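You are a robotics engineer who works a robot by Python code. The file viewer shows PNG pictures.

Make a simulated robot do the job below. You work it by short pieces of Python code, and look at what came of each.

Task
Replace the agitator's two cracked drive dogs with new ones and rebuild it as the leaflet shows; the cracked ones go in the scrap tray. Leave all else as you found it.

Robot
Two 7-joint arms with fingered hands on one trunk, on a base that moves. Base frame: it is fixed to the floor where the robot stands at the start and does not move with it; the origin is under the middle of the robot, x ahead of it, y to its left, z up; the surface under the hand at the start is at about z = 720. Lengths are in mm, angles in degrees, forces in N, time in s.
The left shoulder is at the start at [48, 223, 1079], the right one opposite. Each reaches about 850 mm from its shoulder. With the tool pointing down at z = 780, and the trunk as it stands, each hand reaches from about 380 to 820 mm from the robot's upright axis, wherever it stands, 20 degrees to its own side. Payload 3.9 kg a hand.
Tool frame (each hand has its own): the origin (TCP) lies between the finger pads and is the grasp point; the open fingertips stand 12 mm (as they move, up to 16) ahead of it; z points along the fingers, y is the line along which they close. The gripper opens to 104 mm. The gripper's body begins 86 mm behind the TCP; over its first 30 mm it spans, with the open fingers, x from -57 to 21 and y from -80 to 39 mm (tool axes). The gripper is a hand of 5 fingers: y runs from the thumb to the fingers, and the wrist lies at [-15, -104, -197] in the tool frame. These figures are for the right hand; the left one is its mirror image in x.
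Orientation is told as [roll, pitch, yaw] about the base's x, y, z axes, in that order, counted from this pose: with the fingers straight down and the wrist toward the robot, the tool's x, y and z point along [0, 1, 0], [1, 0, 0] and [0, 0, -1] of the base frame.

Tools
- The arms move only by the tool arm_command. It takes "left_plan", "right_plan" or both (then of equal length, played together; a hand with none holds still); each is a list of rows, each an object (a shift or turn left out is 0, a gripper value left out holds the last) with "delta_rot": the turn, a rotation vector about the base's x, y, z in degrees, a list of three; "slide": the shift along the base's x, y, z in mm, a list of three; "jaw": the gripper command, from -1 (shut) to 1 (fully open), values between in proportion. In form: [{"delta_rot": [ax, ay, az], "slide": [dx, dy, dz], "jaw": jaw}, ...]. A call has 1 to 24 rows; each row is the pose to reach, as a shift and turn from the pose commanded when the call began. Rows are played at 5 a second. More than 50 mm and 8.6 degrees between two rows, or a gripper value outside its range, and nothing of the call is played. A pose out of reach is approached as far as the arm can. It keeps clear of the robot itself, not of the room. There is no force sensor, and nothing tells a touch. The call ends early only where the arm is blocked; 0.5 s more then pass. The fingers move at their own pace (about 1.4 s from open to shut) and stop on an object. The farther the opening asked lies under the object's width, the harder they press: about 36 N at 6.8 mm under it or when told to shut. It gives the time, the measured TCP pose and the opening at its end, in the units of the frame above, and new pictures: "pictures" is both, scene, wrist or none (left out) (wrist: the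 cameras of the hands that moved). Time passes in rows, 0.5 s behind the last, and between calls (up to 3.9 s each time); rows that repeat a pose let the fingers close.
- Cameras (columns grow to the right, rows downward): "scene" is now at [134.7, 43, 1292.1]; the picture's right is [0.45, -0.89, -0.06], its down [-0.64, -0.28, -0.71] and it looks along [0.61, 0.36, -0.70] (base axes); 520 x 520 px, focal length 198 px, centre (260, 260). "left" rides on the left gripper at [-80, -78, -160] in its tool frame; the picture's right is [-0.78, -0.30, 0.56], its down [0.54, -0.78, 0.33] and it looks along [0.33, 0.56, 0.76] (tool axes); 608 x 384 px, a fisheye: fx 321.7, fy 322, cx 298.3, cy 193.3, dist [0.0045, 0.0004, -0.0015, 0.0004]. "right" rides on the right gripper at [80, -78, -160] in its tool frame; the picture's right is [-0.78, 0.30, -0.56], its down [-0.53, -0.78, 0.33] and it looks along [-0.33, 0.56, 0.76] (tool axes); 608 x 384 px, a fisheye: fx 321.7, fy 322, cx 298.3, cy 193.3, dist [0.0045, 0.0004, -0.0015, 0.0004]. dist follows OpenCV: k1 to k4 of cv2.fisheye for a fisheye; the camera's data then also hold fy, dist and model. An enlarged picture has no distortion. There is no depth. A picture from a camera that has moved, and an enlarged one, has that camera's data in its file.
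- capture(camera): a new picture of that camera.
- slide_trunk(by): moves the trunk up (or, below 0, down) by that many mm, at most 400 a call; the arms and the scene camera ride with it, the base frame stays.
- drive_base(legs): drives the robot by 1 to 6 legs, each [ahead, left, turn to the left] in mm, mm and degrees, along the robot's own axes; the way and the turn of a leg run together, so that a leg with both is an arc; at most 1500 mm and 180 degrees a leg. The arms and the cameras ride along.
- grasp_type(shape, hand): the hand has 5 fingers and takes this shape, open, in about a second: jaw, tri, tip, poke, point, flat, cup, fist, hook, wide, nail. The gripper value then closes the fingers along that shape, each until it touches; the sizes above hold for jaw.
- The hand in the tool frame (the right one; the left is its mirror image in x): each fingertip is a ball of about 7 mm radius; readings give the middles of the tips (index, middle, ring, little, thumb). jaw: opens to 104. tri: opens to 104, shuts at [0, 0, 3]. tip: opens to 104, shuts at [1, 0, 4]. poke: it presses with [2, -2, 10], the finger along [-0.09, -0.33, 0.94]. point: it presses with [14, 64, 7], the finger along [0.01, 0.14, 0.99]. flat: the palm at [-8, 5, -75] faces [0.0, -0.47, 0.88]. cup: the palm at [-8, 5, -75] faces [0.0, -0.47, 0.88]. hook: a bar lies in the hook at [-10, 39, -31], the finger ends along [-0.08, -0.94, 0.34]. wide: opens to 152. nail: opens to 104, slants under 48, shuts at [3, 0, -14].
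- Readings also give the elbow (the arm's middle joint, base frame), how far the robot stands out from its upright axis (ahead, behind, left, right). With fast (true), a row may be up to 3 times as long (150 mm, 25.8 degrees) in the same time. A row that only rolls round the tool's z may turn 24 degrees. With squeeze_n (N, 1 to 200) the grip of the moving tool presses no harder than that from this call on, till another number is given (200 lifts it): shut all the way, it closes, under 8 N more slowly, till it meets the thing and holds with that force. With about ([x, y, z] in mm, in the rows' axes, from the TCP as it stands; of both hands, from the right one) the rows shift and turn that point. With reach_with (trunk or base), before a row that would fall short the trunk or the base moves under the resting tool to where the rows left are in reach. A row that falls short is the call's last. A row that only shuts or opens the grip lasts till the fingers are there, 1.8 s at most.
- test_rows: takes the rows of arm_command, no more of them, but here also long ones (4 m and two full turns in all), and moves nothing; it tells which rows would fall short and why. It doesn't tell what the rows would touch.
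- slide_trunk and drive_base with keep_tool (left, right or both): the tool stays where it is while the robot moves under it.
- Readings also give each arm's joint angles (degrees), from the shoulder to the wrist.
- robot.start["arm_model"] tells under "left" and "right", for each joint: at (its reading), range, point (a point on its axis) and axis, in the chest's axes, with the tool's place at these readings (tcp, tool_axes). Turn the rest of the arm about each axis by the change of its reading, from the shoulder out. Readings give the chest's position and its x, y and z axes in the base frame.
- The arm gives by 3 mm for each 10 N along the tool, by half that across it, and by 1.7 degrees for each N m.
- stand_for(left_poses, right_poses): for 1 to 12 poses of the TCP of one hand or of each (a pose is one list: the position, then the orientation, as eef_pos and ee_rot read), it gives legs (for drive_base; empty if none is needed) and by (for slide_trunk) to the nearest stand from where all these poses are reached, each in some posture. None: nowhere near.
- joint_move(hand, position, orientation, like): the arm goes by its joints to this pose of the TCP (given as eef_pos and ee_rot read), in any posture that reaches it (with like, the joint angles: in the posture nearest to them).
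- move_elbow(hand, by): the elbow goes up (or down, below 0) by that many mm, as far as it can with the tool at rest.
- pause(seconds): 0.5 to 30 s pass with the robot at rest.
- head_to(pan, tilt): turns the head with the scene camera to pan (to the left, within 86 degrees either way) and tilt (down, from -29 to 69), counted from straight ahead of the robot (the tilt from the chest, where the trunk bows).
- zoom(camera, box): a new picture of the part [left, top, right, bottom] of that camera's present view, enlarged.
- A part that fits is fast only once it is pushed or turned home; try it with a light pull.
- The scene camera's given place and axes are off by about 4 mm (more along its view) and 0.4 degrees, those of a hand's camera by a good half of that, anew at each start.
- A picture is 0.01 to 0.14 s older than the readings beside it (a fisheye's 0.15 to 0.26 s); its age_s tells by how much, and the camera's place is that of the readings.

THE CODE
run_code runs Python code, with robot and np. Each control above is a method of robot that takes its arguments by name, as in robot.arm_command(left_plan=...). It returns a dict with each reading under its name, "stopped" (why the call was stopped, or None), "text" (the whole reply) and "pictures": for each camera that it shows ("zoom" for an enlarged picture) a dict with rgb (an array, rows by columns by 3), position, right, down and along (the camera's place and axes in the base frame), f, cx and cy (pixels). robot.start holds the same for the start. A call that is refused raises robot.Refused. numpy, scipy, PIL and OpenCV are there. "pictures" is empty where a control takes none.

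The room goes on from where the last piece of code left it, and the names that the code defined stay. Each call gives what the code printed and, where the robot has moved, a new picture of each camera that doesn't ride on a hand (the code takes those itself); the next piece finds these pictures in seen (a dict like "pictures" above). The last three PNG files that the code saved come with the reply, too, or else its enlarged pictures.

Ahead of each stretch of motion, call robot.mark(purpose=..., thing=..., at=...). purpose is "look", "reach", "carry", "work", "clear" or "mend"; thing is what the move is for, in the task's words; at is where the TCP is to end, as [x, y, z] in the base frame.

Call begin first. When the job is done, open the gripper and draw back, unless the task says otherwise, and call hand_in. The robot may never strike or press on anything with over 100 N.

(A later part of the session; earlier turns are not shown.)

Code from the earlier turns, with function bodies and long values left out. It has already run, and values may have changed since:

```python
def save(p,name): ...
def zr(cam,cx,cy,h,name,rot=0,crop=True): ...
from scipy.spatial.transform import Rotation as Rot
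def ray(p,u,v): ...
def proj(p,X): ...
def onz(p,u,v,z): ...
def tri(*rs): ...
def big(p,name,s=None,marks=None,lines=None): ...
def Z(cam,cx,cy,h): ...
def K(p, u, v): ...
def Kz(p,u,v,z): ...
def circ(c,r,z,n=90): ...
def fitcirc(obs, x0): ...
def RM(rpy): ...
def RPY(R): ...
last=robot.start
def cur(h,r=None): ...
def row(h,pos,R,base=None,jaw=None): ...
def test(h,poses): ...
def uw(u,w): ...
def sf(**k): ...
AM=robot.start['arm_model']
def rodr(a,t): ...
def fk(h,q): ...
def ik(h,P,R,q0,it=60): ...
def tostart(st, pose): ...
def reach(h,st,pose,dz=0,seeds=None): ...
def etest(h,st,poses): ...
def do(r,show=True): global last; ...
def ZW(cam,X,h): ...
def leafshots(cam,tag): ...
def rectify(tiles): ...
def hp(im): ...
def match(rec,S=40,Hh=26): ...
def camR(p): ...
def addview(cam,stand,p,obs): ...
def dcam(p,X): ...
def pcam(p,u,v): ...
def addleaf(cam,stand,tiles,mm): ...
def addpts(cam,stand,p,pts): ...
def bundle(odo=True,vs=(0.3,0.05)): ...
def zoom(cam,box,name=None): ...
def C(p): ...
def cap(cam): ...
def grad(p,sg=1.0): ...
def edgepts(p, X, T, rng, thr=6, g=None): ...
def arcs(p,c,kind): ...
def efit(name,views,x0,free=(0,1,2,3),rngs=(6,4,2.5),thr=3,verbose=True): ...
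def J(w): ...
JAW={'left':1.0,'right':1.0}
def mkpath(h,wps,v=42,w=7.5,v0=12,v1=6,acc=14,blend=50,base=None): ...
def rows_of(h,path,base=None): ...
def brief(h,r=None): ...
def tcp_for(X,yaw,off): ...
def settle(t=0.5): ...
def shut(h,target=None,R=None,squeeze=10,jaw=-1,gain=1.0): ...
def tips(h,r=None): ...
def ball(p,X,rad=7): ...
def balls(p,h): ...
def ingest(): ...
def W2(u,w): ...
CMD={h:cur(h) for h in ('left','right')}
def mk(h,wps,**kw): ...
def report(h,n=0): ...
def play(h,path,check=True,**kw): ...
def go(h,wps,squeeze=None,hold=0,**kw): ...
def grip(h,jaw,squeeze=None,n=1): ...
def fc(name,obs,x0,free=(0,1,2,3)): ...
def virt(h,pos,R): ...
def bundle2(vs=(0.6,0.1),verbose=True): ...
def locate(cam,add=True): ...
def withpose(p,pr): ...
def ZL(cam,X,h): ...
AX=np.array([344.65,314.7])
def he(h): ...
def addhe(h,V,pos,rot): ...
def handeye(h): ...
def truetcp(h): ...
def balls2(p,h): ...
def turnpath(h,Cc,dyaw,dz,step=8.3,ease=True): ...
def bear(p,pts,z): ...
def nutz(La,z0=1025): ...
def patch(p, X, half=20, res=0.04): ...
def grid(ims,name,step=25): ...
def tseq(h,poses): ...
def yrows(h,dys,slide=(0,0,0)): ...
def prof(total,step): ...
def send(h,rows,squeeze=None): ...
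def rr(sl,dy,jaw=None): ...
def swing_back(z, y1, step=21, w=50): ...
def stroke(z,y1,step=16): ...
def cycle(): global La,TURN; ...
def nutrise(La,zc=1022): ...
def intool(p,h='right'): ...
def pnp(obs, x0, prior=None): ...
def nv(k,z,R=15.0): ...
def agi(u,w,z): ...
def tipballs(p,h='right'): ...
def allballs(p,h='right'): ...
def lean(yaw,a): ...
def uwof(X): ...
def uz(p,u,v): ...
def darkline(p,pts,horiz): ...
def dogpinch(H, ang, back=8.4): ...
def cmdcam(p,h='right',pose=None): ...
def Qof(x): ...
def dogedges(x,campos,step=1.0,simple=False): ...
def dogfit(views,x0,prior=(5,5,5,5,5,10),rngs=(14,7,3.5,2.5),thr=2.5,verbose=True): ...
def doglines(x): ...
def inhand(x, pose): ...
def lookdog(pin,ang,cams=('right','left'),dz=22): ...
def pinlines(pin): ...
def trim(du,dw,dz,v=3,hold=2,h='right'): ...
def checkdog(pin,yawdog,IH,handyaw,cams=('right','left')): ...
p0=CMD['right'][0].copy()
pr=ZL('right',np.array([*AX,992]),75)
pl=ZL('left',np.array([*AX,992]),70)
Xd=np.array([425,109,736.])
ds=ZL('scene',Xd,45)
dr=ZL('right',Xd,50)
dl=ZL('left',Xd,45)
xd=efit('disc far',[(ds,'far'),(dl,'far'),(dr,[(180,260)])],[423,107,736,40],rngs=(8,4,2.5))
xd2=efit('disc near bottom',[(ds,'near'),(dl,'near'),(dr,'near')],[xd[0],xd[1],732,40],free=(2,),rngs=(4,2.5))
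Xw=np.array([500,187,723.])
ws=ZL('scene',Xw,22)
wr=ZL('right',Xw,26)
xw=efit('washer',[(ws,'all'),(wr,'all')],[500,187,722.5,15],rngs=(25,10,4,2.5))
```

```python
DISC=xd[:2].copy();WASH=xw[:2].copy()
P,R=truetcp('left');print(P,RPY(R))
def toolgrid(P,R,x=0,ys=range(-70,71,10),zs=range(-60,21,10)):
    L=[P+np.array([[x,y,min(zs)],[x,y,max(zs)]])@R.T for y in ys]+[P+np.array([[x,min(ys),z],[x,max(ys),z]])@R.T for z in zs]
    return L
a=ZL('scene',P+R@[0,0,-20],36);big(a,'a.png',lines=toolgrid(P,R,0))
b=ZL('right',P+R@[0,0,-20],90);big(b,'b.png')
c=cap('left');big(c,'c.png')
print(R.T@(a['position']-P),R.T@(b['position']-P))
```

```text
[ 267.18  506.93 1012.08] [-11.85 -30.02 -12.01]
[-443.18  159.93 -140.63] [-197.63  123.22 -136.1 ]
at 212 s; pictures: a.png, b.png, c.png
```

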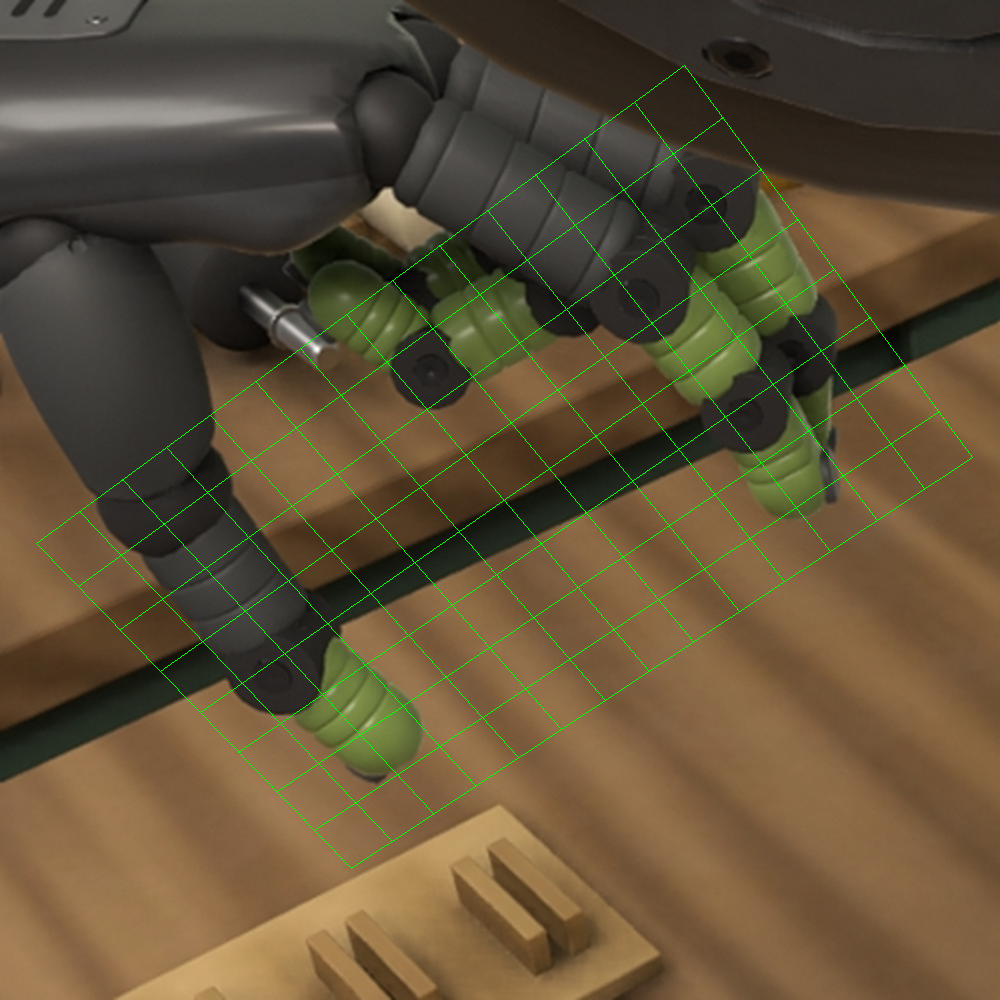

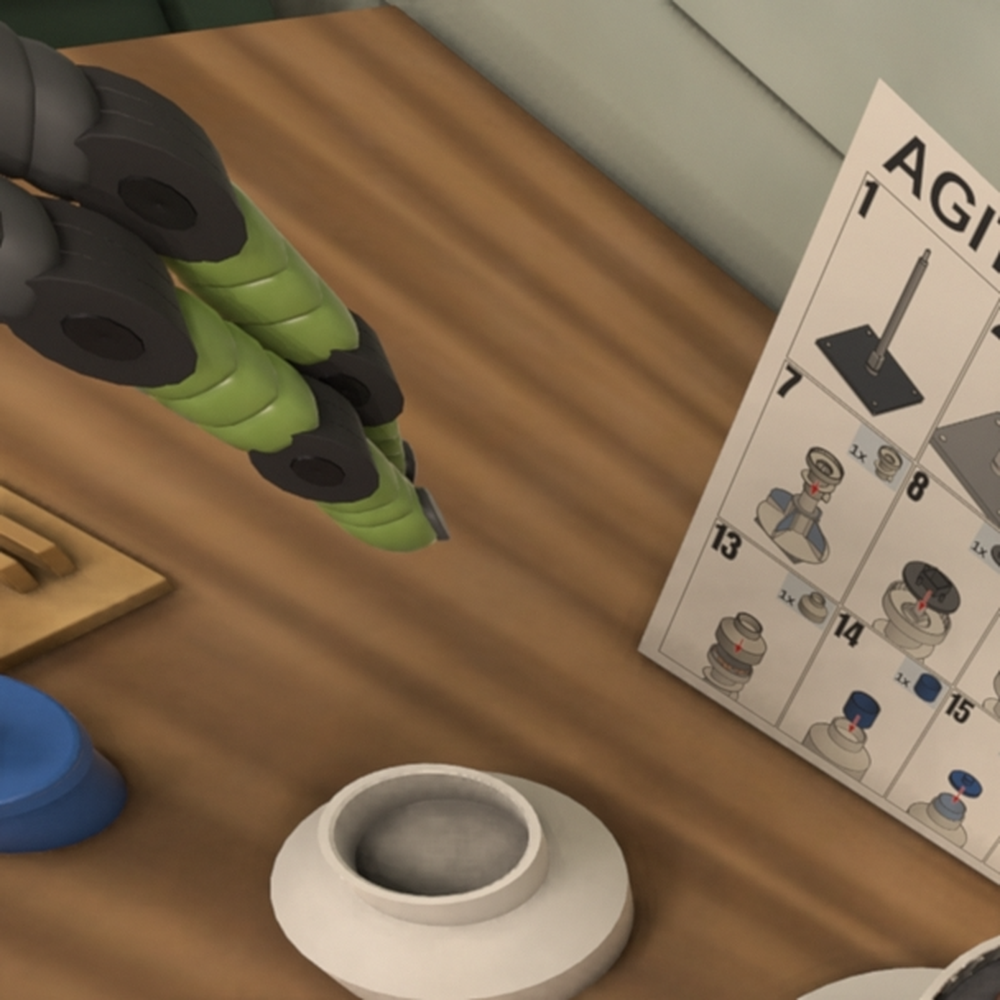

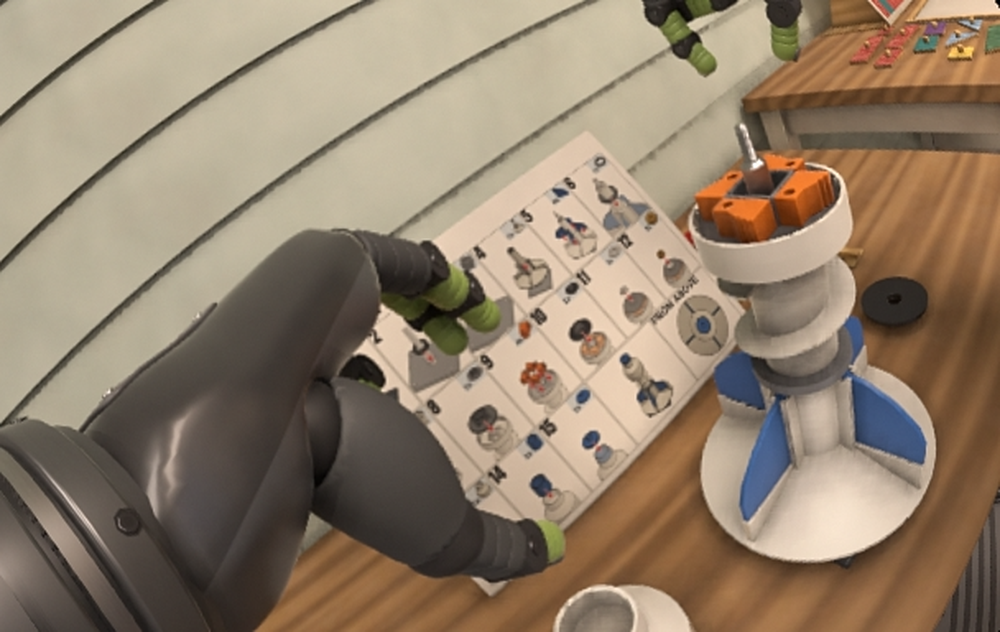

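```python
import json
for h in ('right','left'):
    m=robot.start['arm_model'][h]
    print(h,json.dumps(m))
t=robot.test_rows(right_plan=[row('right',[421,108,900],RM([0,0,70]),CMD['right'])])
print(t.keys());print(t['text'])
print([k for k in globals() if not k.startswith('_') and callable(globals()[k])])
```

```text
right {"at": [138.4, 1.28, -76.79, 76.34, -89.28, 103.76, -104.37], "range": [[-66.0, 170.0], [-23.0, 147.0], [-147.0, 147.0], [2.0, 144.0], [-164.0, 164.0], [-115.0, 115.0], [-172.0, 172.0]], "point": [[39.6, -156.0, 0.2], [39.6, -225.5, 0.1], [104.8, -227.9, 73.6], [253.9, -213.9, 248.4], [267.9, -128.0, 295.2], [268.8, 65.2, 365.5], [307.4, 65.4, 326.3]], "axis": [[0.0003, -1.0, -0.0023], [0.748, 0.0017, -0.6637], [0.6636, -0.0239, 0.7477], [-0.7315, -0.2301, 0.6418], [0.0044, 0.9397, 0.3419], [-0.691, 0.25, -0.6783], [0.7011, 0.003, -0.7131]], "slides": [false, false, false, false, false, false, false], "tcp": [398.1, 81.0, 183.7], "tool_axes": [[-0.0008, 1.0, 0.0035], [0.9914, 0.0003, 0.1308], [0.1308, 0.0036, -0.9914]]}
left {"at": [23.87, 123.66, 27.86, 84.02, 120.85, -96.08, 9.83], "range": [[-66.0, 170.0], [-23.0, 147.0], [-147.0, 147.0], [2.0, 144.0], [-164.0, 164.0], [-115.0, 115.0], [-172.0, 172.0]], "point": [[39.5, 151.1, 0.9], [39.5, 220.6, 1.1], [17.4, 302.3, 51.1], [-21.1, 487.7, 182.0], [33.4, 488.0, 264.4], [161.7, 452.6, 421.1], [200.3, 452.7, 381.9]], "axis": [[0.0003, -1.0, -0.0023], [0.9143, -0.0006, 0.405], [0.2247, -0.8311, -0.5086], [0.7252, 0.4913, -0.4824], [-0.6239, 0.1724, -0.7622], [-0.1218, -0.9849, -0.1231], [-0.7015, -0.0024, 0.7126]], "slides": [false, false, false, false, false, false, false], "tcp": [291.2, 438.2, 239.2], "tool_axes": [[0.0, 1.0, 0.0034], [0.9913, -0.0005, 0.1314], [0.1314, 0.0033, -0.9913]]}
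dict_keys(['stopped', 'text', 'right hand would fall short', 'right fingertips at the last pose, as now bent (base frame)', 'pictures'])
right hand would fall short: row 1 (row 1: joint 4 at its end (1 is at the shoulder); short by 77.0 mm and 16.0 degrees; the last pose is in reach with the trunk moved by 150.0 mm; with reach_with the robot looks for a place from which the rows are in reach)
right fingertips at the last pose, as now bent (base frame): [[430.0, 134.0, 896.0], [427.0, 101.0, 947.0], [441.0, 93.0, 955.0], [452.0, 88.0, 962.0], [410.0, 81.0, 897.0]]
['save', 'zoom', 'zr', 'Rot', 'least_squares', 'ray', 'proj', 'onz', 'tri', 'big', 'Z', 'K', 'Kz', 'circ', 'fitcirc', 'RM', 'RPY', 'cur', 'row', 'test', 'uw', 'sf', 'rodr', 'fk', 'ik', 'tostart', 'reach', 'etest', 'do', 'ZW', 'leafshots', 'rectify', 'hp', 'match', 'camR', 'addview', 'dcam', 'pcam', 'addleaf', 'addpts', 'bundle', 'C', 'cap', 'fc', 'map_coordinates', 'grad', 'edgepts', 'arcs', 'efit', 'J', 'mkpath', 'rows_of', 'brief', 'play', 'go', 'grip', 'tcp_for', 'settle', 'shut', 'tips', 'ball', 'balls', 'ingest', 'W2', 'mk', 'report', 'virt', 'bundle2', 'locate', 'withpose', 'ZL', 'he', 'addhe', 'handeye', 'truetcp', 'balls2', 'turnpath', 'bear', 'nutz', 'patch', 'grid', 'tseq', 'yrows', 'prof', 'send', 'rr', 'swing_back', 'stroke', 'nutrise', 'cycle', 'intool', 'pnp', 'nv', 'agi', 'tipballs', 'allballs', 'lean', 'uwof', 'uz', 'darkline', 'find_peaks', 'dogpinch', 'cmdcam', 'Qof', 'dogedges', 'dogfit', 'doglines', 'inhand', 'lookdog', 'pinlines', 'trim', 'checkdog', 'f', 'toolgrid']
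at 212 s; pictures: scene
```

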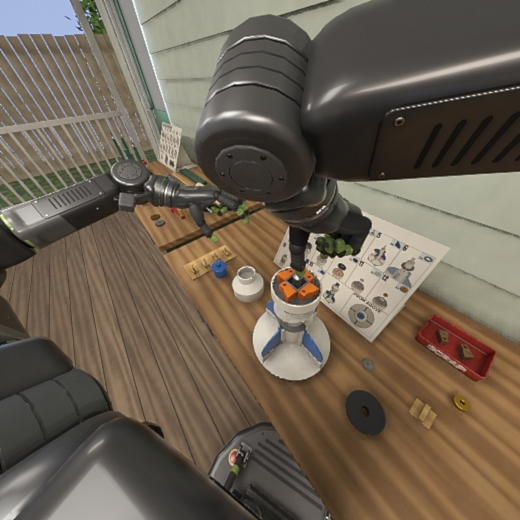

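```python
def chest():
    return np.array(last['chest position'],float),np.array(last['chest axes'],float).T
def ikb(h,P,R,q0,it=60):
    c,A=chest();q,e,pts=ik(h,A.T@(np.array(P,float)-c),A.T@R,q0,it);return q,e,c+pts@A.T
def margin(h,q):
    lo,hi=np.array(AM[h]['range']).T;return np.minimum(q-lo,hi-q)
def track(h,path,q0,it=12):
    q=np.array(q0,float);out=[]
    for p,R,*_ in path:
        q,e,pts=ikb(h,p,R,q,it);out.append((q.copy(),e,pts))
    return out
np.set_printoptions(precision=1,suppress=True,linewidth=160)
qr=np.array(last['right_joint angles']);ql=np.array(last['left_joint angles'])
c,A=chest();print('shoulders',c+A@fk('right',qr)[2][1],c+A@fk('left',ql)[2][1])
for yaw in range(-40,200,20):
    s=tseq('right',[[430,230,1040,0,0,(18+yaw)/2],[440,170,900,0,0,yaw],[421,108,790,0,0,yaw],[421,108,733,0,0,yaw]])
    path=mk('right',[dict(p=[430,230,1040],yaw=(18+yaw)/2),dict(p=[440,170,900],yaw=yaw),dict(p=[421,108,790]),dict(p=[421,108,733])])
    o=track('right',path,qr)
    print(yaw,o[-1][0],'err %.1f'%o[-1][1],'elbow',o[-1][2][3],'|',s[:150])
```

```text
shoulders [ 317.  -152.9 1080.8] [  20.6  180.5 1080.6]
-40 [ 133.3  -23.  -147.   120.6  116.4  -45.5  172. ] err 49.5 elbow [ 412.8  116.8 1241.4] | right hand would fall short: row 3, 4 (row 3: the arm would meet the robot's body; short by 61.0 mm and 0.0 degrees; another posture of the arm reache
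-20 [  82.9   13.8 -110.9  126.6   63.3 -115.   172. ] err 28.0 elbow [588.9   8.6 992.9] | right hand would fall short: row 3, 4 (row 3: the arm would meet the robot's body; short by 51.0 mm and 0.0 degrees; the last pose is in reach with th
0 [  88.9   13.5 -119.3  133.1   53.7 -110.   167.2] err 0.1 elbow [ 594.    13.6 1023.2] | every row is in reach
20 [  87.5   19.3 -121.6  138.9   37.3 -107.3  147.7] err 0.1 elbow [ 608.8  -17.1 1016.1] | right hand would fall short: row 3 (row 3: joint 4 at its end (1 is at the shoulder); short by 22.0 mm and 0.0 degrees; another posture of the arm rea
40 [  82.    30.5 -119.2  143.    20.4  -99.7  121.1] err 0.1 elbow [625.5 -81.3 994.2] | right hand would fall short: row 3, 4 (row 3: joint 4 at its end (1 is at the shoulder); short by 97.0 mm and 0.0 degrees; another posture of the arm 
60 [  73.8   43.7 -110.7  144.    12.5  -84.    91.8] err 4.2 elbow [ 627.3 -162.   974.1] | right hand would fall short: row 3, 4 (row 3: joint 4 at its end (1 is at the shoulder); short by 116.0 mm and 0.0 degrees; the last pose is in reach 
80 [  69.9   52.9 -103.5  143.    17.8  -64.7   65.8] err 0.0 elbow [ 622.5 -215.5  978.3] | right hand would fall short: row 3, 4 (row 3: joint 4 at its end (1 is at the shoulder); short by 102.0 mm and 0.0 degrees; another posture of the arm
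100 [ 69.4  57.5 -98.5 139.   34.4 -49.3  36.3] err 0.0 elbow [ 619.7 -239.3  987.6] | right hand would fall short: row 3 (row 3: joint 4 at its end (1 is at the shoulder); short by 21.0 mm and 0.0 degrees; another posture of the arm rea
120 [ 69.9  57.8 -94.7 133.1  59.7 -43.3   0.3] err 0.0 elbow [ 620.6 -239.6  991. ] | every row is in reach
140 [ 68.6  54.8 -89.3 126.5  82.4 -49.1 -33.2] err 0.0 elbow [ 621.8 -224.6  982.2] | every row is in reach
160 [ 67.   49.5 -84.3 119.9  94.7 -61.4 -57. ] err 0.0 elbow [ 621.6 -198.1  967.1] | every row is in reach
180 [ 69.3  43.3 -84.9 114.  101.2 -72.8 -74.6] err 0.0 elbow [ 623.5 -161.7  963.6] | every row is in reach
at 212 s; pictures: scene
```

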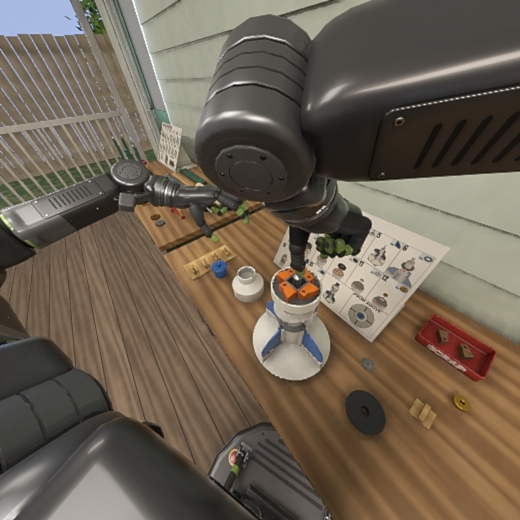

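```python
from scipy.spatial.transform import Slerp
def hov(beta,eps,rho):
    b,e,r=np.radians([beta,eps,rho])
    d=np.array([np.cos(b)*np.cos(e),np.sin(b)*np.cos(e),np.sin(e)])
    up=np.array([0,0,1.])-d*d[2];up/=np.linalg.norm(up);fw=np.cross(d,up)
    y=np.cos(r)*up+np.sin(r)*fw
    return d,y
def frame(z,y): return np.c_[np.cross(y,z),y,z]
def lin(p0,R0_,p1,R1,n):
    S=Slerp([0,1],Rot.from_matrix([R0_,R1]));return [(np.array(p0)+(np.array(p1)-np.array(p0))*t,S(t).as_matrix()) for t in np.linspace(0,1,n+1)[1:]]
print(hov(131,0,90), a['position'])
qg=np.array([68.6,54.8,-89.3,126.5,82.4,-49.1,-33.2])
res=[]
for H in ([470,200,1080],[500,230,1080],[520,180,1050],[470,260,1120],[540,260,1100]):
  for beta in (115,131,150):
    for eps in (0,25,45):
      for rho in (0,45,90):
        d,y=hov(beta,eps,rho);Rr=frame(d,y)
        pr_=lin([421,108,733],RM([0,0,140]),[450,130,830],RM([0,0,140]),2)+lin([450,130,830],RM([0,0,140]),H,Rr,10)
        o=track('right',pr_,qg,it=8);er=max(x[1] for x in o);mr=margin('right',o[-1][0]).min();ez=min(x[2][3][2] for x in o)
        angr=np.degrees(Rot.from_matrix(Rr@RM([0,0,140]).T).magnitude())
        if er>3: continue
        for rl in (rho+90,rho-90):
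            _,yl=hov(beta,eps,rl);Rl=frame(-d,yl)
            pl_=lin(*CMD['left'],np.array(H)+d*90,Rl,8)+lin(np.array(H)+d*90,Rl,H,Rl,2)
            o2=track('left',pl_,ql,it=8);el=max(x[1] for x in o2);ml=min(margin('left',o2[-1][0]).min(),margin('left',o2[-3][0]).min())
            if el>3: continue
            angl=np.degrees(Rot.from_matrix(Rl@RM([0,0,-18]).T).magnitude())
            res.append((min(mr,ml),H,beta,eps,rho,rl,round(angr),round(angl),o[-1][0].round(),o[-1][2][3].round(),o2[-1][0].round(),o2[-1][2][3].round(),o2[-1][2][5].round()))
res.sort(key=lambda r:-r[0])
for r in res[:30]: print(round(r[0]),*r[1:])
```

```text
(array([-0.7,  0.8,  0. ]), array([0.8, 0.7, 0. ])) [ 206.5  105.9 1290.1]
14 [470, 260, 1120] 115 25 0 90 117 77 [ 24.  -8.  -7. 109. 137. -48. -88.] [367. -41. 776.] [-44. 133.  65. 118. 130. -13.  58.] [  10.  477. 1221.] [ 297.  384. 1190.]
10 [470, 260, 1120] 150 45 90 0 146 46 [ 31.  23. -28. 120. 129. -14.  40.] [ 499. -149.  807.] [-56. 130.  79. 119. 135.  -9. -26.] [  12.  494. 1176.] [ 293.  380. 1186.]
9 [500, 230, 1080] 150 45 90 0 146 46 [ 22.  21. -17. 117. 133. -28.  34.] [ 461. -173.  787.] [-55. 138.  70. 120. 126.   3. -19.] [  57.  486. 1194.] [ 323.  350. 1146.]
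9 [470, 260, 1120] 115 0 45 135 109 119 [ 69.  53. -69. 135. 136.  34. -18.] [ 626. -215.  988.] [-53. 132.  73. 114. 144. -28.  90.] [  20.  490. 1190.] [ 310.  403. 1183.]
9 [470, 260, 1120] 131 0 90 180 125 158 [ 136.   53. -129.  134.  147.   27.   48.] [ 613. -230. 1201.] [-48. 136.  73. 108. 149. -46. 136.] [  37.  479. 1216.] [ 329.  399. 1224.]
8 [500, 230, 1080] 115 0 45 135 109 119 [ 37.  52. -39. 133. 129.  15. -21.] [ 571. -260.  902.] [-56. 139.  69. 114. 140. -18.  92.] [  63.  487. 1190.] [ 340.  373. 1143.]
8 [470, 260, 1120] 131 0 45 135 102 128 [ 50.  45. -42. 125. 124.  -0.  -5.] [ 594. -204.  913.] [-27. 139.  46. 125. 129.  -4. 122.] [   4.  438. 1284.] [ 277.  354. 1183.]
7 [470, 260, 1120] 150 0 90 180 114 172 [ 78.  55. -61. 119. 119. -19.  59.] [ 633. -217. 1021.] [-28. 140.  54. 120. 145. -24. 157.] [   9.  435. 1288.] [ 292.  346. 1224.]
6 [470, 260, 1120] 115 25 45 135 128 105 [ 18.   4. -21. 126. 123.  -6. -39.] [ 387. -110.  763.] [-39. 141.  68. 109. 130. -45. 103.] [  40.  454. 1261.] [ 329.  362. 1261.]
6 [470, 200, 1080] 150 45 90 0 146 46 [ 15.  24. -17. 125. 134. -24.  34.] [ 447. -208.  784.] [-40. 141.  56. 128. 126.  15. -11.] [  46.  459. 1252.] [ 293.  320. 1146.]
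4 [500, 230, 1080] 131 0 90 180 125 158 [ 119.   66. -118.  133.  138.   18.   44.] [ 618. -276. 1128.] [-52. 143.  71. 108. 146. -38. 137.] [  77.  476. 1212.] [ 359.  369. 1184.]
4 [540, 260, 1100] 115 0 45 135 109 119 [ 48.  50. -43. 124. 128.  13. -14.] [ 593. -232.  922.] [-60. 143.  75. 101. 144. -27.  87.] [  89.  486. 1179.] [ 380.  403. 1163.]
4 [470, 260, 1120] 150 25 0 90 115 98 [ 37. -10.  -4.  90. 143. -70. -64.] [408.   7. 809.] [-45. 138.  77. 136.  46. -56. 163.] [  41.  470. 1234.] [ 257.  262. 1190.]
4 [500, 230, 1080] 115 25 0 90 117 77 [ 21.  -7.  -0. 107. 140. -57. -87.] [362. -61. 769.] [-43. 143.  55. 118. 128.   1.  62.] [  61.  460. 1247.] [ 327.  354. 1150.]
4 [540, 260, 1100] 115 25 0 90 117 77 [ 30.  -7.   2.  97. 139. -58. -86.] [399. -27. 789.] [-53. 143.  68. 106. 131. -11.  54.] [  81.  476. 1211.] [ 367.  384. 1170.]
3 [470, 200, 1080] 115 0 45 135 109 119 [ 30.  55. -36. 141. 131.  18. -24.] [ 558. -287.  903.] [-49. 138.  64. 123. 136. -12. 100.] [  49.  479. 1214.] [ 310.  343. 1143.]
2 [470, 260, 1120] 131 25 45 135 123 117 [ 23.   7. -18. 120. 128. -19. -26.] [ 420. -107.  772.] [-26. 145.  58. 117. 120. -36. 131.] [  24.  419. 1306.] [ 306.  319. 1261.]
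2 [470, 200, 1080] 131 0 90 180 125 158 [ 122.   71. -121.  142.  146.   20.   34.] [ 606. -302. 1123.] [-47. 141.  68. 117. 145. -32. 142.] [  60.  471. 1229.] [ 329.  339. 1184.]
2 [540, 260, 1100] 150 45 90 0 146 46 [ 31.  19. -17. 108. 132. -30.  38.] [ 489. -135.  801.] [-64. 141.  82. 108. 135.  -9. -31.] [  81.  492. 1163.] [ 363.  380. 1166.]
2 [470, 260, 1120] 115 45 0 90 136 61 [  24.  -21.   -5.   98.  150.  -62. -105.] [314.   7. 794.] [-35. 140.  64. 114. 119. -28.  66.] [  25.  449. 1270.] [ 312.  352. 1249.]
1 [470, 260, 1120] 131 45 0 90 135 73 [ 27. -21.  -4.  94. 151. -66. -90.] [327.  17. 800.] [-21. 146.  54. 122.  93. -26. 109.] [  16.  405. 1320.] [ 293.  305. 1249.]
0 [540, 260, 1100] 131 0 90 180 125 158 [ 120.   61. -116.  123.  126.   12.   61.] [ 624. -253. 1140.] [-56. 147.  76.  95. 147. -46. 134.] [ 105.  473. 1202.] [ 399.  399. 1204.]
0 [470, 200, 1080] 115 25 0 90 117 77 [ 14.  -6.  -1. 115. 140. -55. -86.] [338. -90. 759.] [-32. 147.  46. 127. 130.  10.  66.] [  51.  430. 1291.] [ 297.  324. 1150.]
0 [470, 200, 1080] 115 25 45 135 128 105 [  4.   3. -11. 131. 129. -19. -43.] [ 327. -162.  753.] [-36. 147.  64. 118. 121. -33. 118.] [  64.  437. 1280.] [ 329.  303. 1221.]
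0 [500, 230, 1080] 115 0 90 180 135 147 [ 121.   61. -120.  144.  164.   45.   21.] [ 624. -253. 1141.] [-61. 147.  79.  95. 152. -56. 119.] [ 110.  480. 1182.] [ 403.  402. 1184.]
at 212 s; pictures: none, as the robot has not moved
```

```python
def trows(h,poses): return [row(h,p,R,CMD[h]) for p,R in poses]
def t2(lp,rp):
    k={}
    if lp:k['left_plan']=trows('left',lp)
    if rp:k['right_plan']=trows('right',rp)
    t=robot.test_rows(**k)['text'];return ' || '.join(l[:200] for l in t.split('\n') if 'fingertips' not in l)
Rg=RM([0,0,135])
pre=[([430,230,1040],RM([0,0,70])),([440,170,900],Rg),([421,108,790],Rg),([421,108,733],Rg),([440,130,830],Rg)]
out=[]
for H in ([480,250,1120],[520,260,1120],[500,210,1100]):
  for beta,eps,rho,rl in ((125,15,30,95),(125,15,45,115),(120,25,0,80),(150,45,90,0),(140,30,70,0),(131,0,20,90),(140,20,60,-10)):
    H=np.array(H,float);d,y=hov(beta,eps,rho);Rr=frame(d,y);_,yl=hov(beta,eps,rl);Rl=frame(-d,yl)
    rp=pre+lin([440,130,830],Rg,H,Rr,4)
    lp=lin(*CMD['left'],H+d*100+[0,0,30],Rl,3)+[(H+d*50,Rl),(H,Rl)]
    print(H,beta,eps,rho,rl,'\n   R:',t2(None,rp),'\n   L:',t2(lp,None))
```

```text
[ 480.  250. 1120.] 125 15 30 95 
   R: every row is in reach 
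   L: every row is in reach
[ 480.  250. 1120.] 125 15 45 115 
   R: every row is in reach 
   L: every row is in reach
[ 480.  250. 1120.] 120 25 0 80 
   R: every row is in reach 
   L: every row is in reach
[ 480.  250. 1120.] 150 45 90 0 
   R: every row is in reach 
   L: every row is in reach
[ 480.  250. 1120.] 140 30 70 0 
   R: every row is in reach 
   L: left hand would fall short: row 2, 3, 4, 5 (row 2: joint 1, 5 at its end (1 is at the shoulder); short by 21.0 mm and 4.0 degrees; another posture of the arm reaches the last pose; with reach_with the
[ 480.  250. 1120.] 131 0 20 90 
   R: every row is in reach 
   L: every row is in reach
[ 480.  250. 1120.] 140 20 60 -10 
   R: every row is in reach 
   L: left hand would fall short: row 2, 3, 4, 5 (row 2: joint 1, 5 at its end (1 is at the shoulder); short by 98.0 mm and 17.0 degrees; another posture of the arm reaches the last pose; with reach_with th
[ 520.  260. 1120.] 125 15 30 95 
   R: every row is in reach 
   L: every row is in reach
[ 520.  260. 1120.] 125 15 45 115 
   R: every row is in reach 
   L: every row is in reach
[ 520.  260. 1120.] 120 25 0 80 
   R: every row is in reach 
   L: every row is in reach
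[ 520.  260. 1120.] 150 45 90 0 
   R: every row is in reach 
   L: every row is in reach
[ 520.  260. 1120.] 140 30 70 0 
   R: every row is in reach 
   L: left hand would fall short: row 2, 3, 4, 5 (row 2: joint 1, 5 at its end (1 is at the shoulder); short by 35.0 mm and 5.0 degrees; another posture of the arm reaches the last pose; with reach_with the
[ 520.  260. 1120.] 131 0 20 90 
   R: every row is in reach 
   L: every row is in reach
[ 520.  260. 1120.] 140 20 60 -10 
   R: every row is in reach 
   L: left hand would fall short: row 2, 3, 4, 5 (row 2: joint 1, 5 at its end (1 is at the shoulder); short by 103.0 mm and 18.0 degrees; another posture of the arm reaches the last pose; with reach_with t
[ 500.  210. 1100.] 125 15 30 95 
   R: every row is in reach 
   L: left hand would fall short: row 5 (row 5: the arm would meet the other arm; short by 50.0 mm and 0.0 degrees; the last pose is in reach with the trunk moved by 100.0 mm; with reach_with the robot look
[ 500.  210. 1100.] 125 15 45 115 
   R: every row is in reach 
   L: left hand would fall short: row 5 (row 5: the arm would meet the other arm; short by 49.0 mm and 0.0 degrees; the last pose is in reach with the trunk moved by 150.0 mm; with reach_with the robot look
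[ 500.  210. 1100.] 120 25 0 80 
   R: every row is in reach 
   L: left hand would fall short: row 5 (row 5: the arm would meet the other arm; short by 33.0 mm and 0.0 degrees; the last pose is in reach with the trunk moved by 100.0 mm; with reach_with the robot look
[ 500.  210. 1100.] 150 45 90 0 
   R: every row is in reach 
   L: left hand would fall short: row 5 (row 5: the arm would meet the other arm; short by 44.0 mm and 0.0 degrees; the last pose is in reach with the trunk moved by 100.0 mm; with reach_with the robot look
[ 500.  210. 1100.] 140 30 70 0 
   R: every row is in reach 
   L: left hand would fall short: row 2, 3, 4, 5 (row 2: joint 1, 5 at its end (1 is at the shoulder); short by 17.0 mm and 3.0 degrees; the last pose is in reach with the trunk moved by 50.0 mm; with reach
[ 500.  210. 1100.] 131 0 20 90 
   R: every row is in reach 
   L: left hand would fall short: row 5 (row 5: the arm would meet the other arm; short by 46.0 mm and 0.0 degrees; the last pose is in reach with the trunk moved by 100.0 mm; with reach_with the robot look
[ 500.  210. 1100.] 140 20 60 -10 
   R: every row is in reach 
   L: left hand would fall short: row 2, 3, 4, 5 (row 2: joint 1, 5 at its end (1 is at the shoulder); short by 107.0 mm and 17.0 degrees; another posture of the arm reaches the last pose; with reach_with t
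at 212 s; pictures: scene
```

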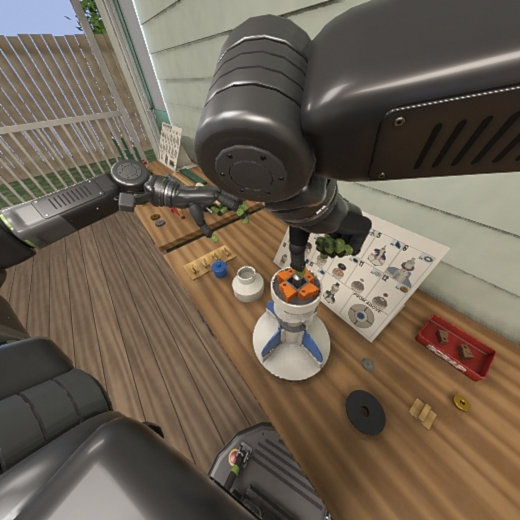

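```python
for H in ([480,250,1120],[520,260,1120]):
  for beta,eps,rho,rl in ((125,15,30,95),(125,15,15,95),(120,25,0,80),(150,45,90,0),(131,0,10,90)):
    H=np.array(H,float);d,y=hov(beta,eps,rho);Rr=frame(d,y);_,yl=hov(beta,eps,rl);Rl=frame(-d,yl)
    rp=pre+lin([440,130,830],Rg,H,Rr,4)+[(H,Rr)]*2+[(H-d*80,Rr)]*4
    lp=[CMD['left']]*6+lin(*CMD['left'],H+d*100+[0,0,30],Rl,3)+[(H+d*50,Rl),(H-d*4,Rl),(H-d*4,Rl)]
    for yf in (72,-18):
        lp2=lp+lin(H,Rl,[*AX,1075],RM([0,0,yf]),2)+[([*AX,995],RM([0,0,yf]))]
        print(H,beta,eps,rho,rl,yf,len(lp2),len(rp),t2(lp2,rp))
```

```text
[ 480.  250. 1120.] 125 15 30 95 72 15 15 left hand would fall short: row 13, 14, 15 (row 13: joint 2, 5 at its end (1 is at the shoulder); short by 59.0 mm and 33.0 degrees; the last pose is in reach with the trunk moved by 150.0 mm; with re
[ 480.  250. 1120.] 125 15 30 95 -18 15 15 every row is in reach
[ 480.  250. 1120.] 125 15 15 95 72 15 15 left hand would fall short: row 13, 14, 15 (row 13: joint 2, 5 at its end (1 is at the shoulder); short by 59.0 mm and 33.0 degrees; the last pose is in reach with the trunk moved by 150.0 mm; with re
[ 480.  250. 1120.] 125 15 15 95 -18 15 15 every row is in reach
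[ 480.  250. 1120.] 120 25 0 80 72 15 15 left hand would fall short: row 13, 14, 15 (row 13: joint 2 at its end (1 is at the shoulder); short by 52.0 mm and 27.0 degrees; the last pose is in reach with the trunk moved by 150.0 mm; with reach
[ 480.  250. 1120.] 120 25 0 80 -18 15 15 every row is in reach
[ 480.  250. 1120.] 150 45 90 0 72 15 15 left hand would fall short: row 13, 14, 15 (row 13: joint 2, 5 at its end (1 is at the shoulder); short by 42.0 mm and 30.0 degrees; the last pose is in reach with the trunk moved by 150.0 mm; with re
[ 480.  250. 1120.] 150 45 90 0 -18 15 15 every row is in reach
[ 480.  250. 1120.] 131 0 10 90 72 15 15 left hand would fall short: row 13, 14, 15 (row 13: joint 2, 5 at its end (1 is at the shoulder); short by 47.0 mm and 29.0 degrees; the last pose is in reach with the trunk moved by 150.0 mm; with re
[ 480.  250. 1120.] 131 0 10 90 -18 15 15 every row is in reach
[ 520.  260. 1120.] 125 15 30 95 72 15 15 left hand would fall short: row 13, 14, 15 (row 13: joint 2, 5 at its end (1 is at the shoulder); short by 86.0 mm and 39.0 degrees; the last pose is in reach with the trunk moved by 150.0 mm; with re
[ 520.  260. 1120.] 125 15 30 95 -18 15 15 every row is in reach
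[ 520.  260. 1120.] 125 15 15 95 72 15 15 left hand would fall short: row 13, 14, 15 (row 13: joint 2, 5 at its end (1 is at the shoulder); short by 86.0 mm and 39.0 degrees; the last pose is in reach with the trunk moved by 150.0 mm; with re
[ 520.  260. 1120.] 125 15 15 95 -18 15 15 every row is in reach
[ 520.  260. 1120.] 120 25 0 80 72 15 15 left hand would fall short: row 13, 14, 15 (row 13: joint 2, 5 at its end (1 is at the shoulder); short by 70.0 mm and 31.0 degrees; the last pose is in reach with the trunk moved by 150.0 mm; with re
[ 520.  260. 1120.] 120 25 0 80 -18 15 15 every row is in reach
[ 520.  260. 1120.] 150 45 90 0 72 15 15 left hand would fall short: row 13, 14, 15 (row 13: joint 2, 5 at its end (1 is at the shoulder); short by 58.0 mm and 33.0 degrees; the last pose is in reach with the trunk moved by 150.0 mm; with re
[ 520.  260. 1120.] 150 45 90 0 -18 15 15 every row is in reach
[ 520.  260. 1120.] 131 0 10 90 72 15 15 left hand would fall short: row 13, 14, 15 (row 13: joint 2, 5 at its end (1 is at the shoulder); short by 65.0 mm and 33.0 degrees; the last pose is in reach with the trunk moved by 150.0 mm; with re
[ 520.  260. 1120.] 131 0 10 90 -18 15 15 every row is in reach
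at 212 s; pictures: scene
```

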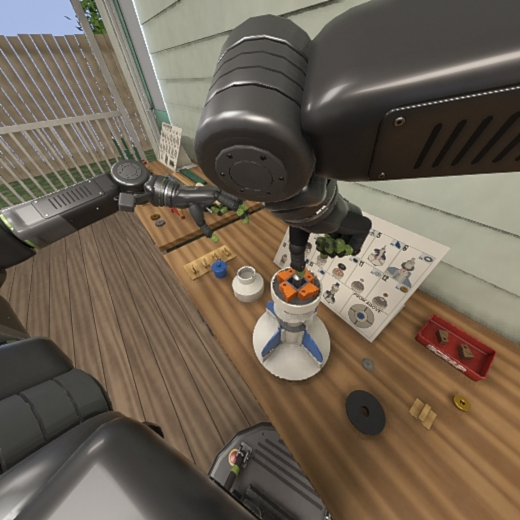

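```python
robot.mark(purpose='mend',thing='disc (lies upside down on the bench)',at=[float(DISC[0]),float(DISC[1]),734.0])
do(robot.grasp_type(shape='tri',hand='right'),False);JAW['right']=1.0
YG=135
go('right',[dict(p=[440,215,1060],yaw=75,b=70),dict(p=[440,140,890],yaw=YG,b=70),dict(p=[*DISC,800],jaw=J(100),b=30),dict(p=[*DISC,757],v=20)],hold=1)
print(last['right_elbow'],last['right_fingertips'])
g=cmdcam(ZW('right',np.array([*DISC,737]),110))
big(g,'a.png',lines=[circ(DISC,40,737.4),circ(DISC,9.5,737.4)])
s=ZL('scene',np.array([*DISC,750]),50);big(s,'b.png',lines=[circ(DISC,40,737.4)])
```

```text
right cmd [421.2 108.4 757. ] [  0.   0. 135.] | meas-cmd [-3.6 -0.7  0.6] [-0.1  0.1  0. ] | w 95.0 q [79.9, 56.3, -98.4, 131.1, 80.9, -44.3, -22.5] t 218.1 rows 22 stopped None
[629.5, -221.8, 1016.4] [[7.8, 56.7, 3.4], [-9.7, 57.4, 3.2], [-24.6, -6.2, -56.1], [-36.7, -7.7, -62.7], [-0.7, -57.7, 1.5]]
loc scene 126 [ 0.1  0.1  0.1 -0.  -0.   0. ]
at 218 s; pictures: scene, a.png, b.png
```

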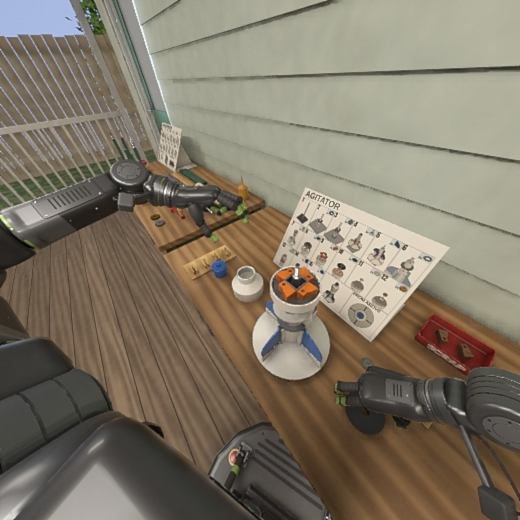

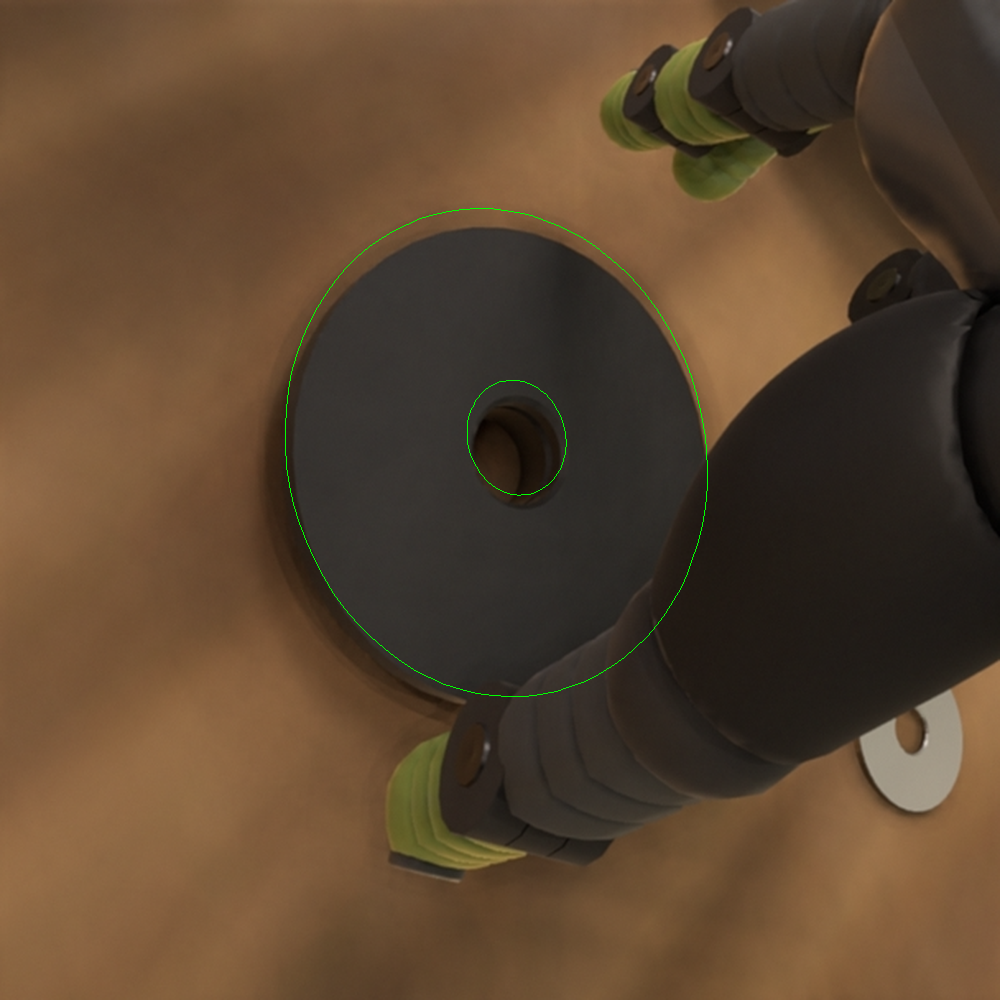

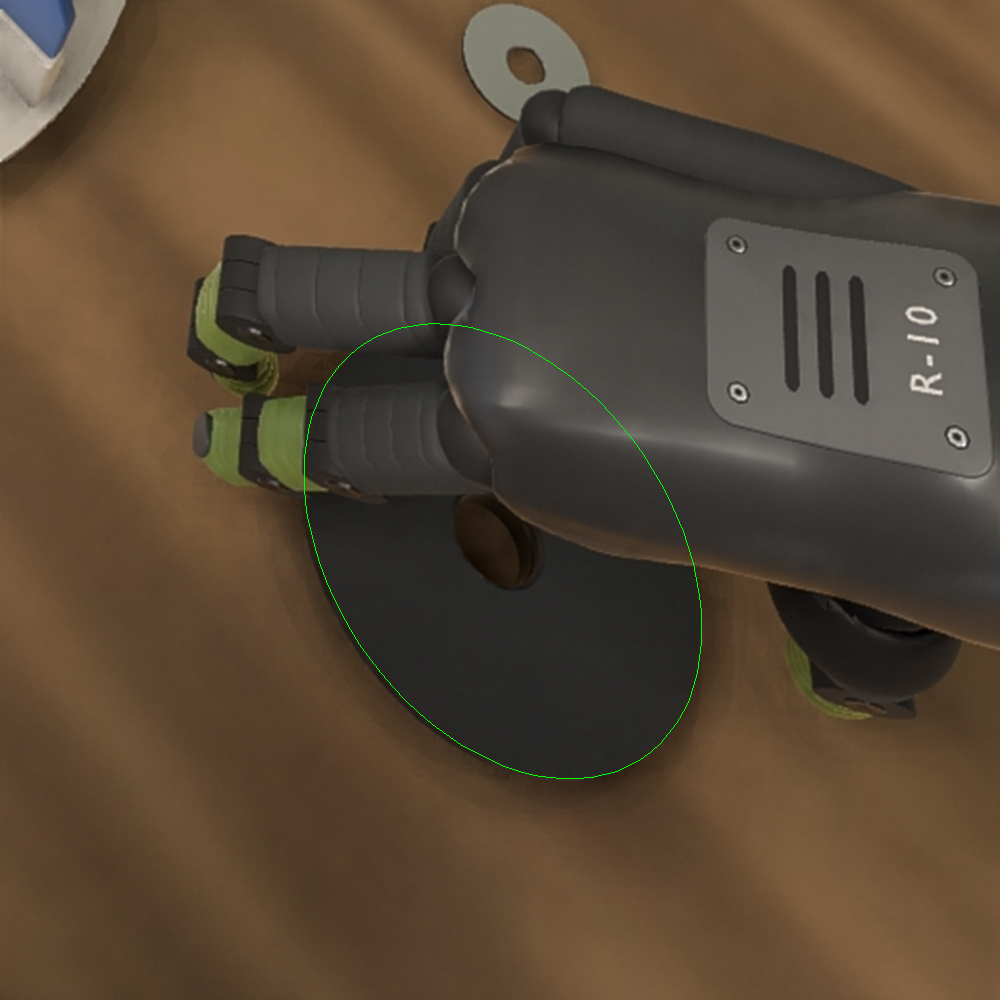

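```python
np.set_printoptions(precision=2,suppress=True,linewidth=160)
xg=fc('disc in cmd frame',[(g,[(490,227),(400,252),(330,325),(295,420),(600,270),(670,355),(703,440)])],[*DISC,737.4,40],free=(0,1,2))
xg=efit('fit',[(g,[(120,250)])],xg,free=(0,1,2),rngs=(4,2.5))
big(g,'a.png',lines=[circ(xg,40,xg[2]),circ(xg,9.5,xg[2]),circ(xg,40,xg[2]-4.85)])
print(xg[:3]-[*DISC,737.4])
```

```text
disc in cmd frame [423.92 111.25 731.84  40.  ] maxres px 2.8
fit [423.9  109.85 734.21  40.  ] n [30] med px 0.03
[ 2.72  1.46 -3.19]
at 218 s; pictures: a.png
```

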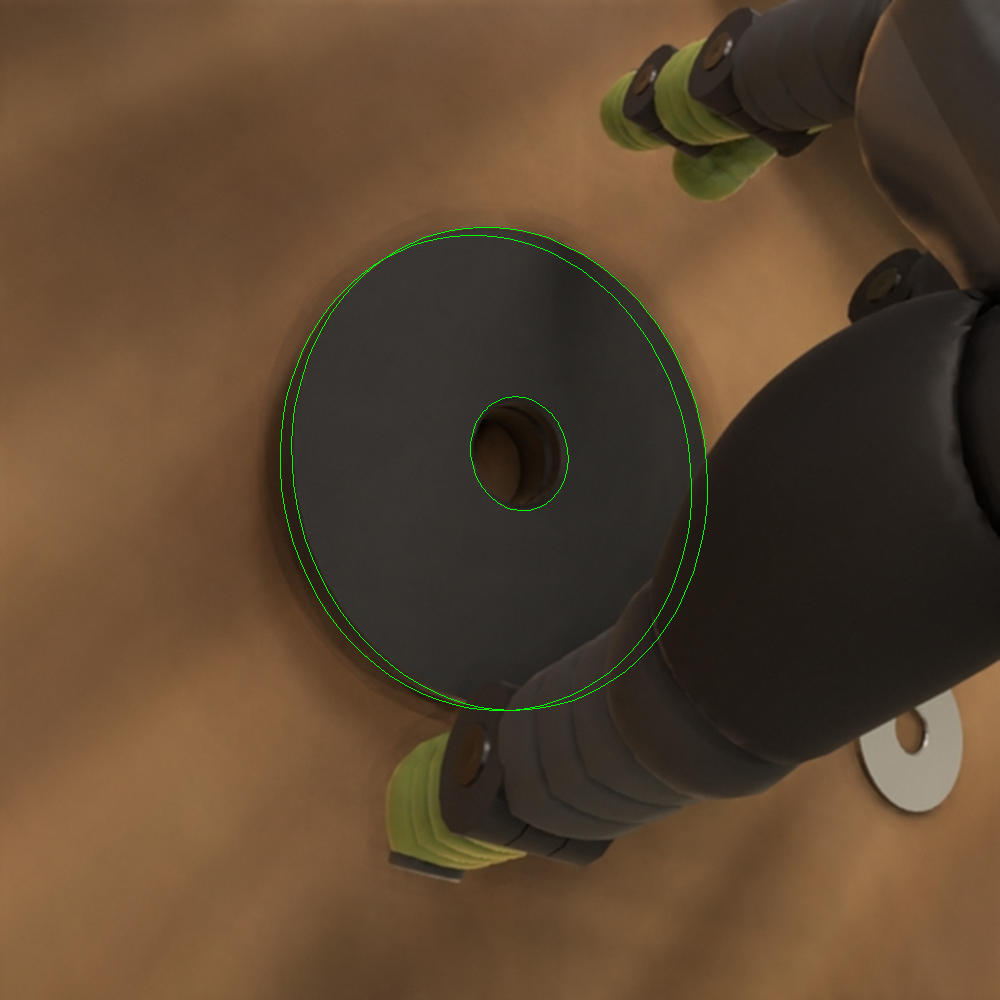

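```python
g=cmdcam(ZW('right',np.array([*DISC,737]),110))
xg=efit('fit',[(g,[(120,250)])],xg,free=(0,1,2),rngs=(4,2.5))
P,R=CMD['right'];P=P+[-2.9,-1.0,2.0]
T=P+np.array(last['right_fingertips'])[[0,1,4]]@R.T
l=ZL('left',np.array([*DISC,750]),51);big(l,'a.png',lines=[ball(l,X) for X in T]+[circ(DISC,40,737.4)])
s=ZL('scene',T[0],22);big(s,'b.png',lines=[ball(s,X) for X in T]+[circ(DISC,40,737.4)])
print(T, robot.capture(camera='right')['pictures']['right']['position'], g['position'])
```

```text
fit [423.9  109.83 734.22  40.  ] n [30] med px 0.03
loc left 106 [ 1.49 -0.47  0.03  0.1  -0.03 -0.01]
[[372.67 141.96 755.6 ]
 [384.55 154.83 755.8 ]
 [459.58  67.08 757.5 ]] [418.1  -3.3 917.7] [419.52  -4.08 917.8 ]
at 218 s; pictures: a.png, b.png
```

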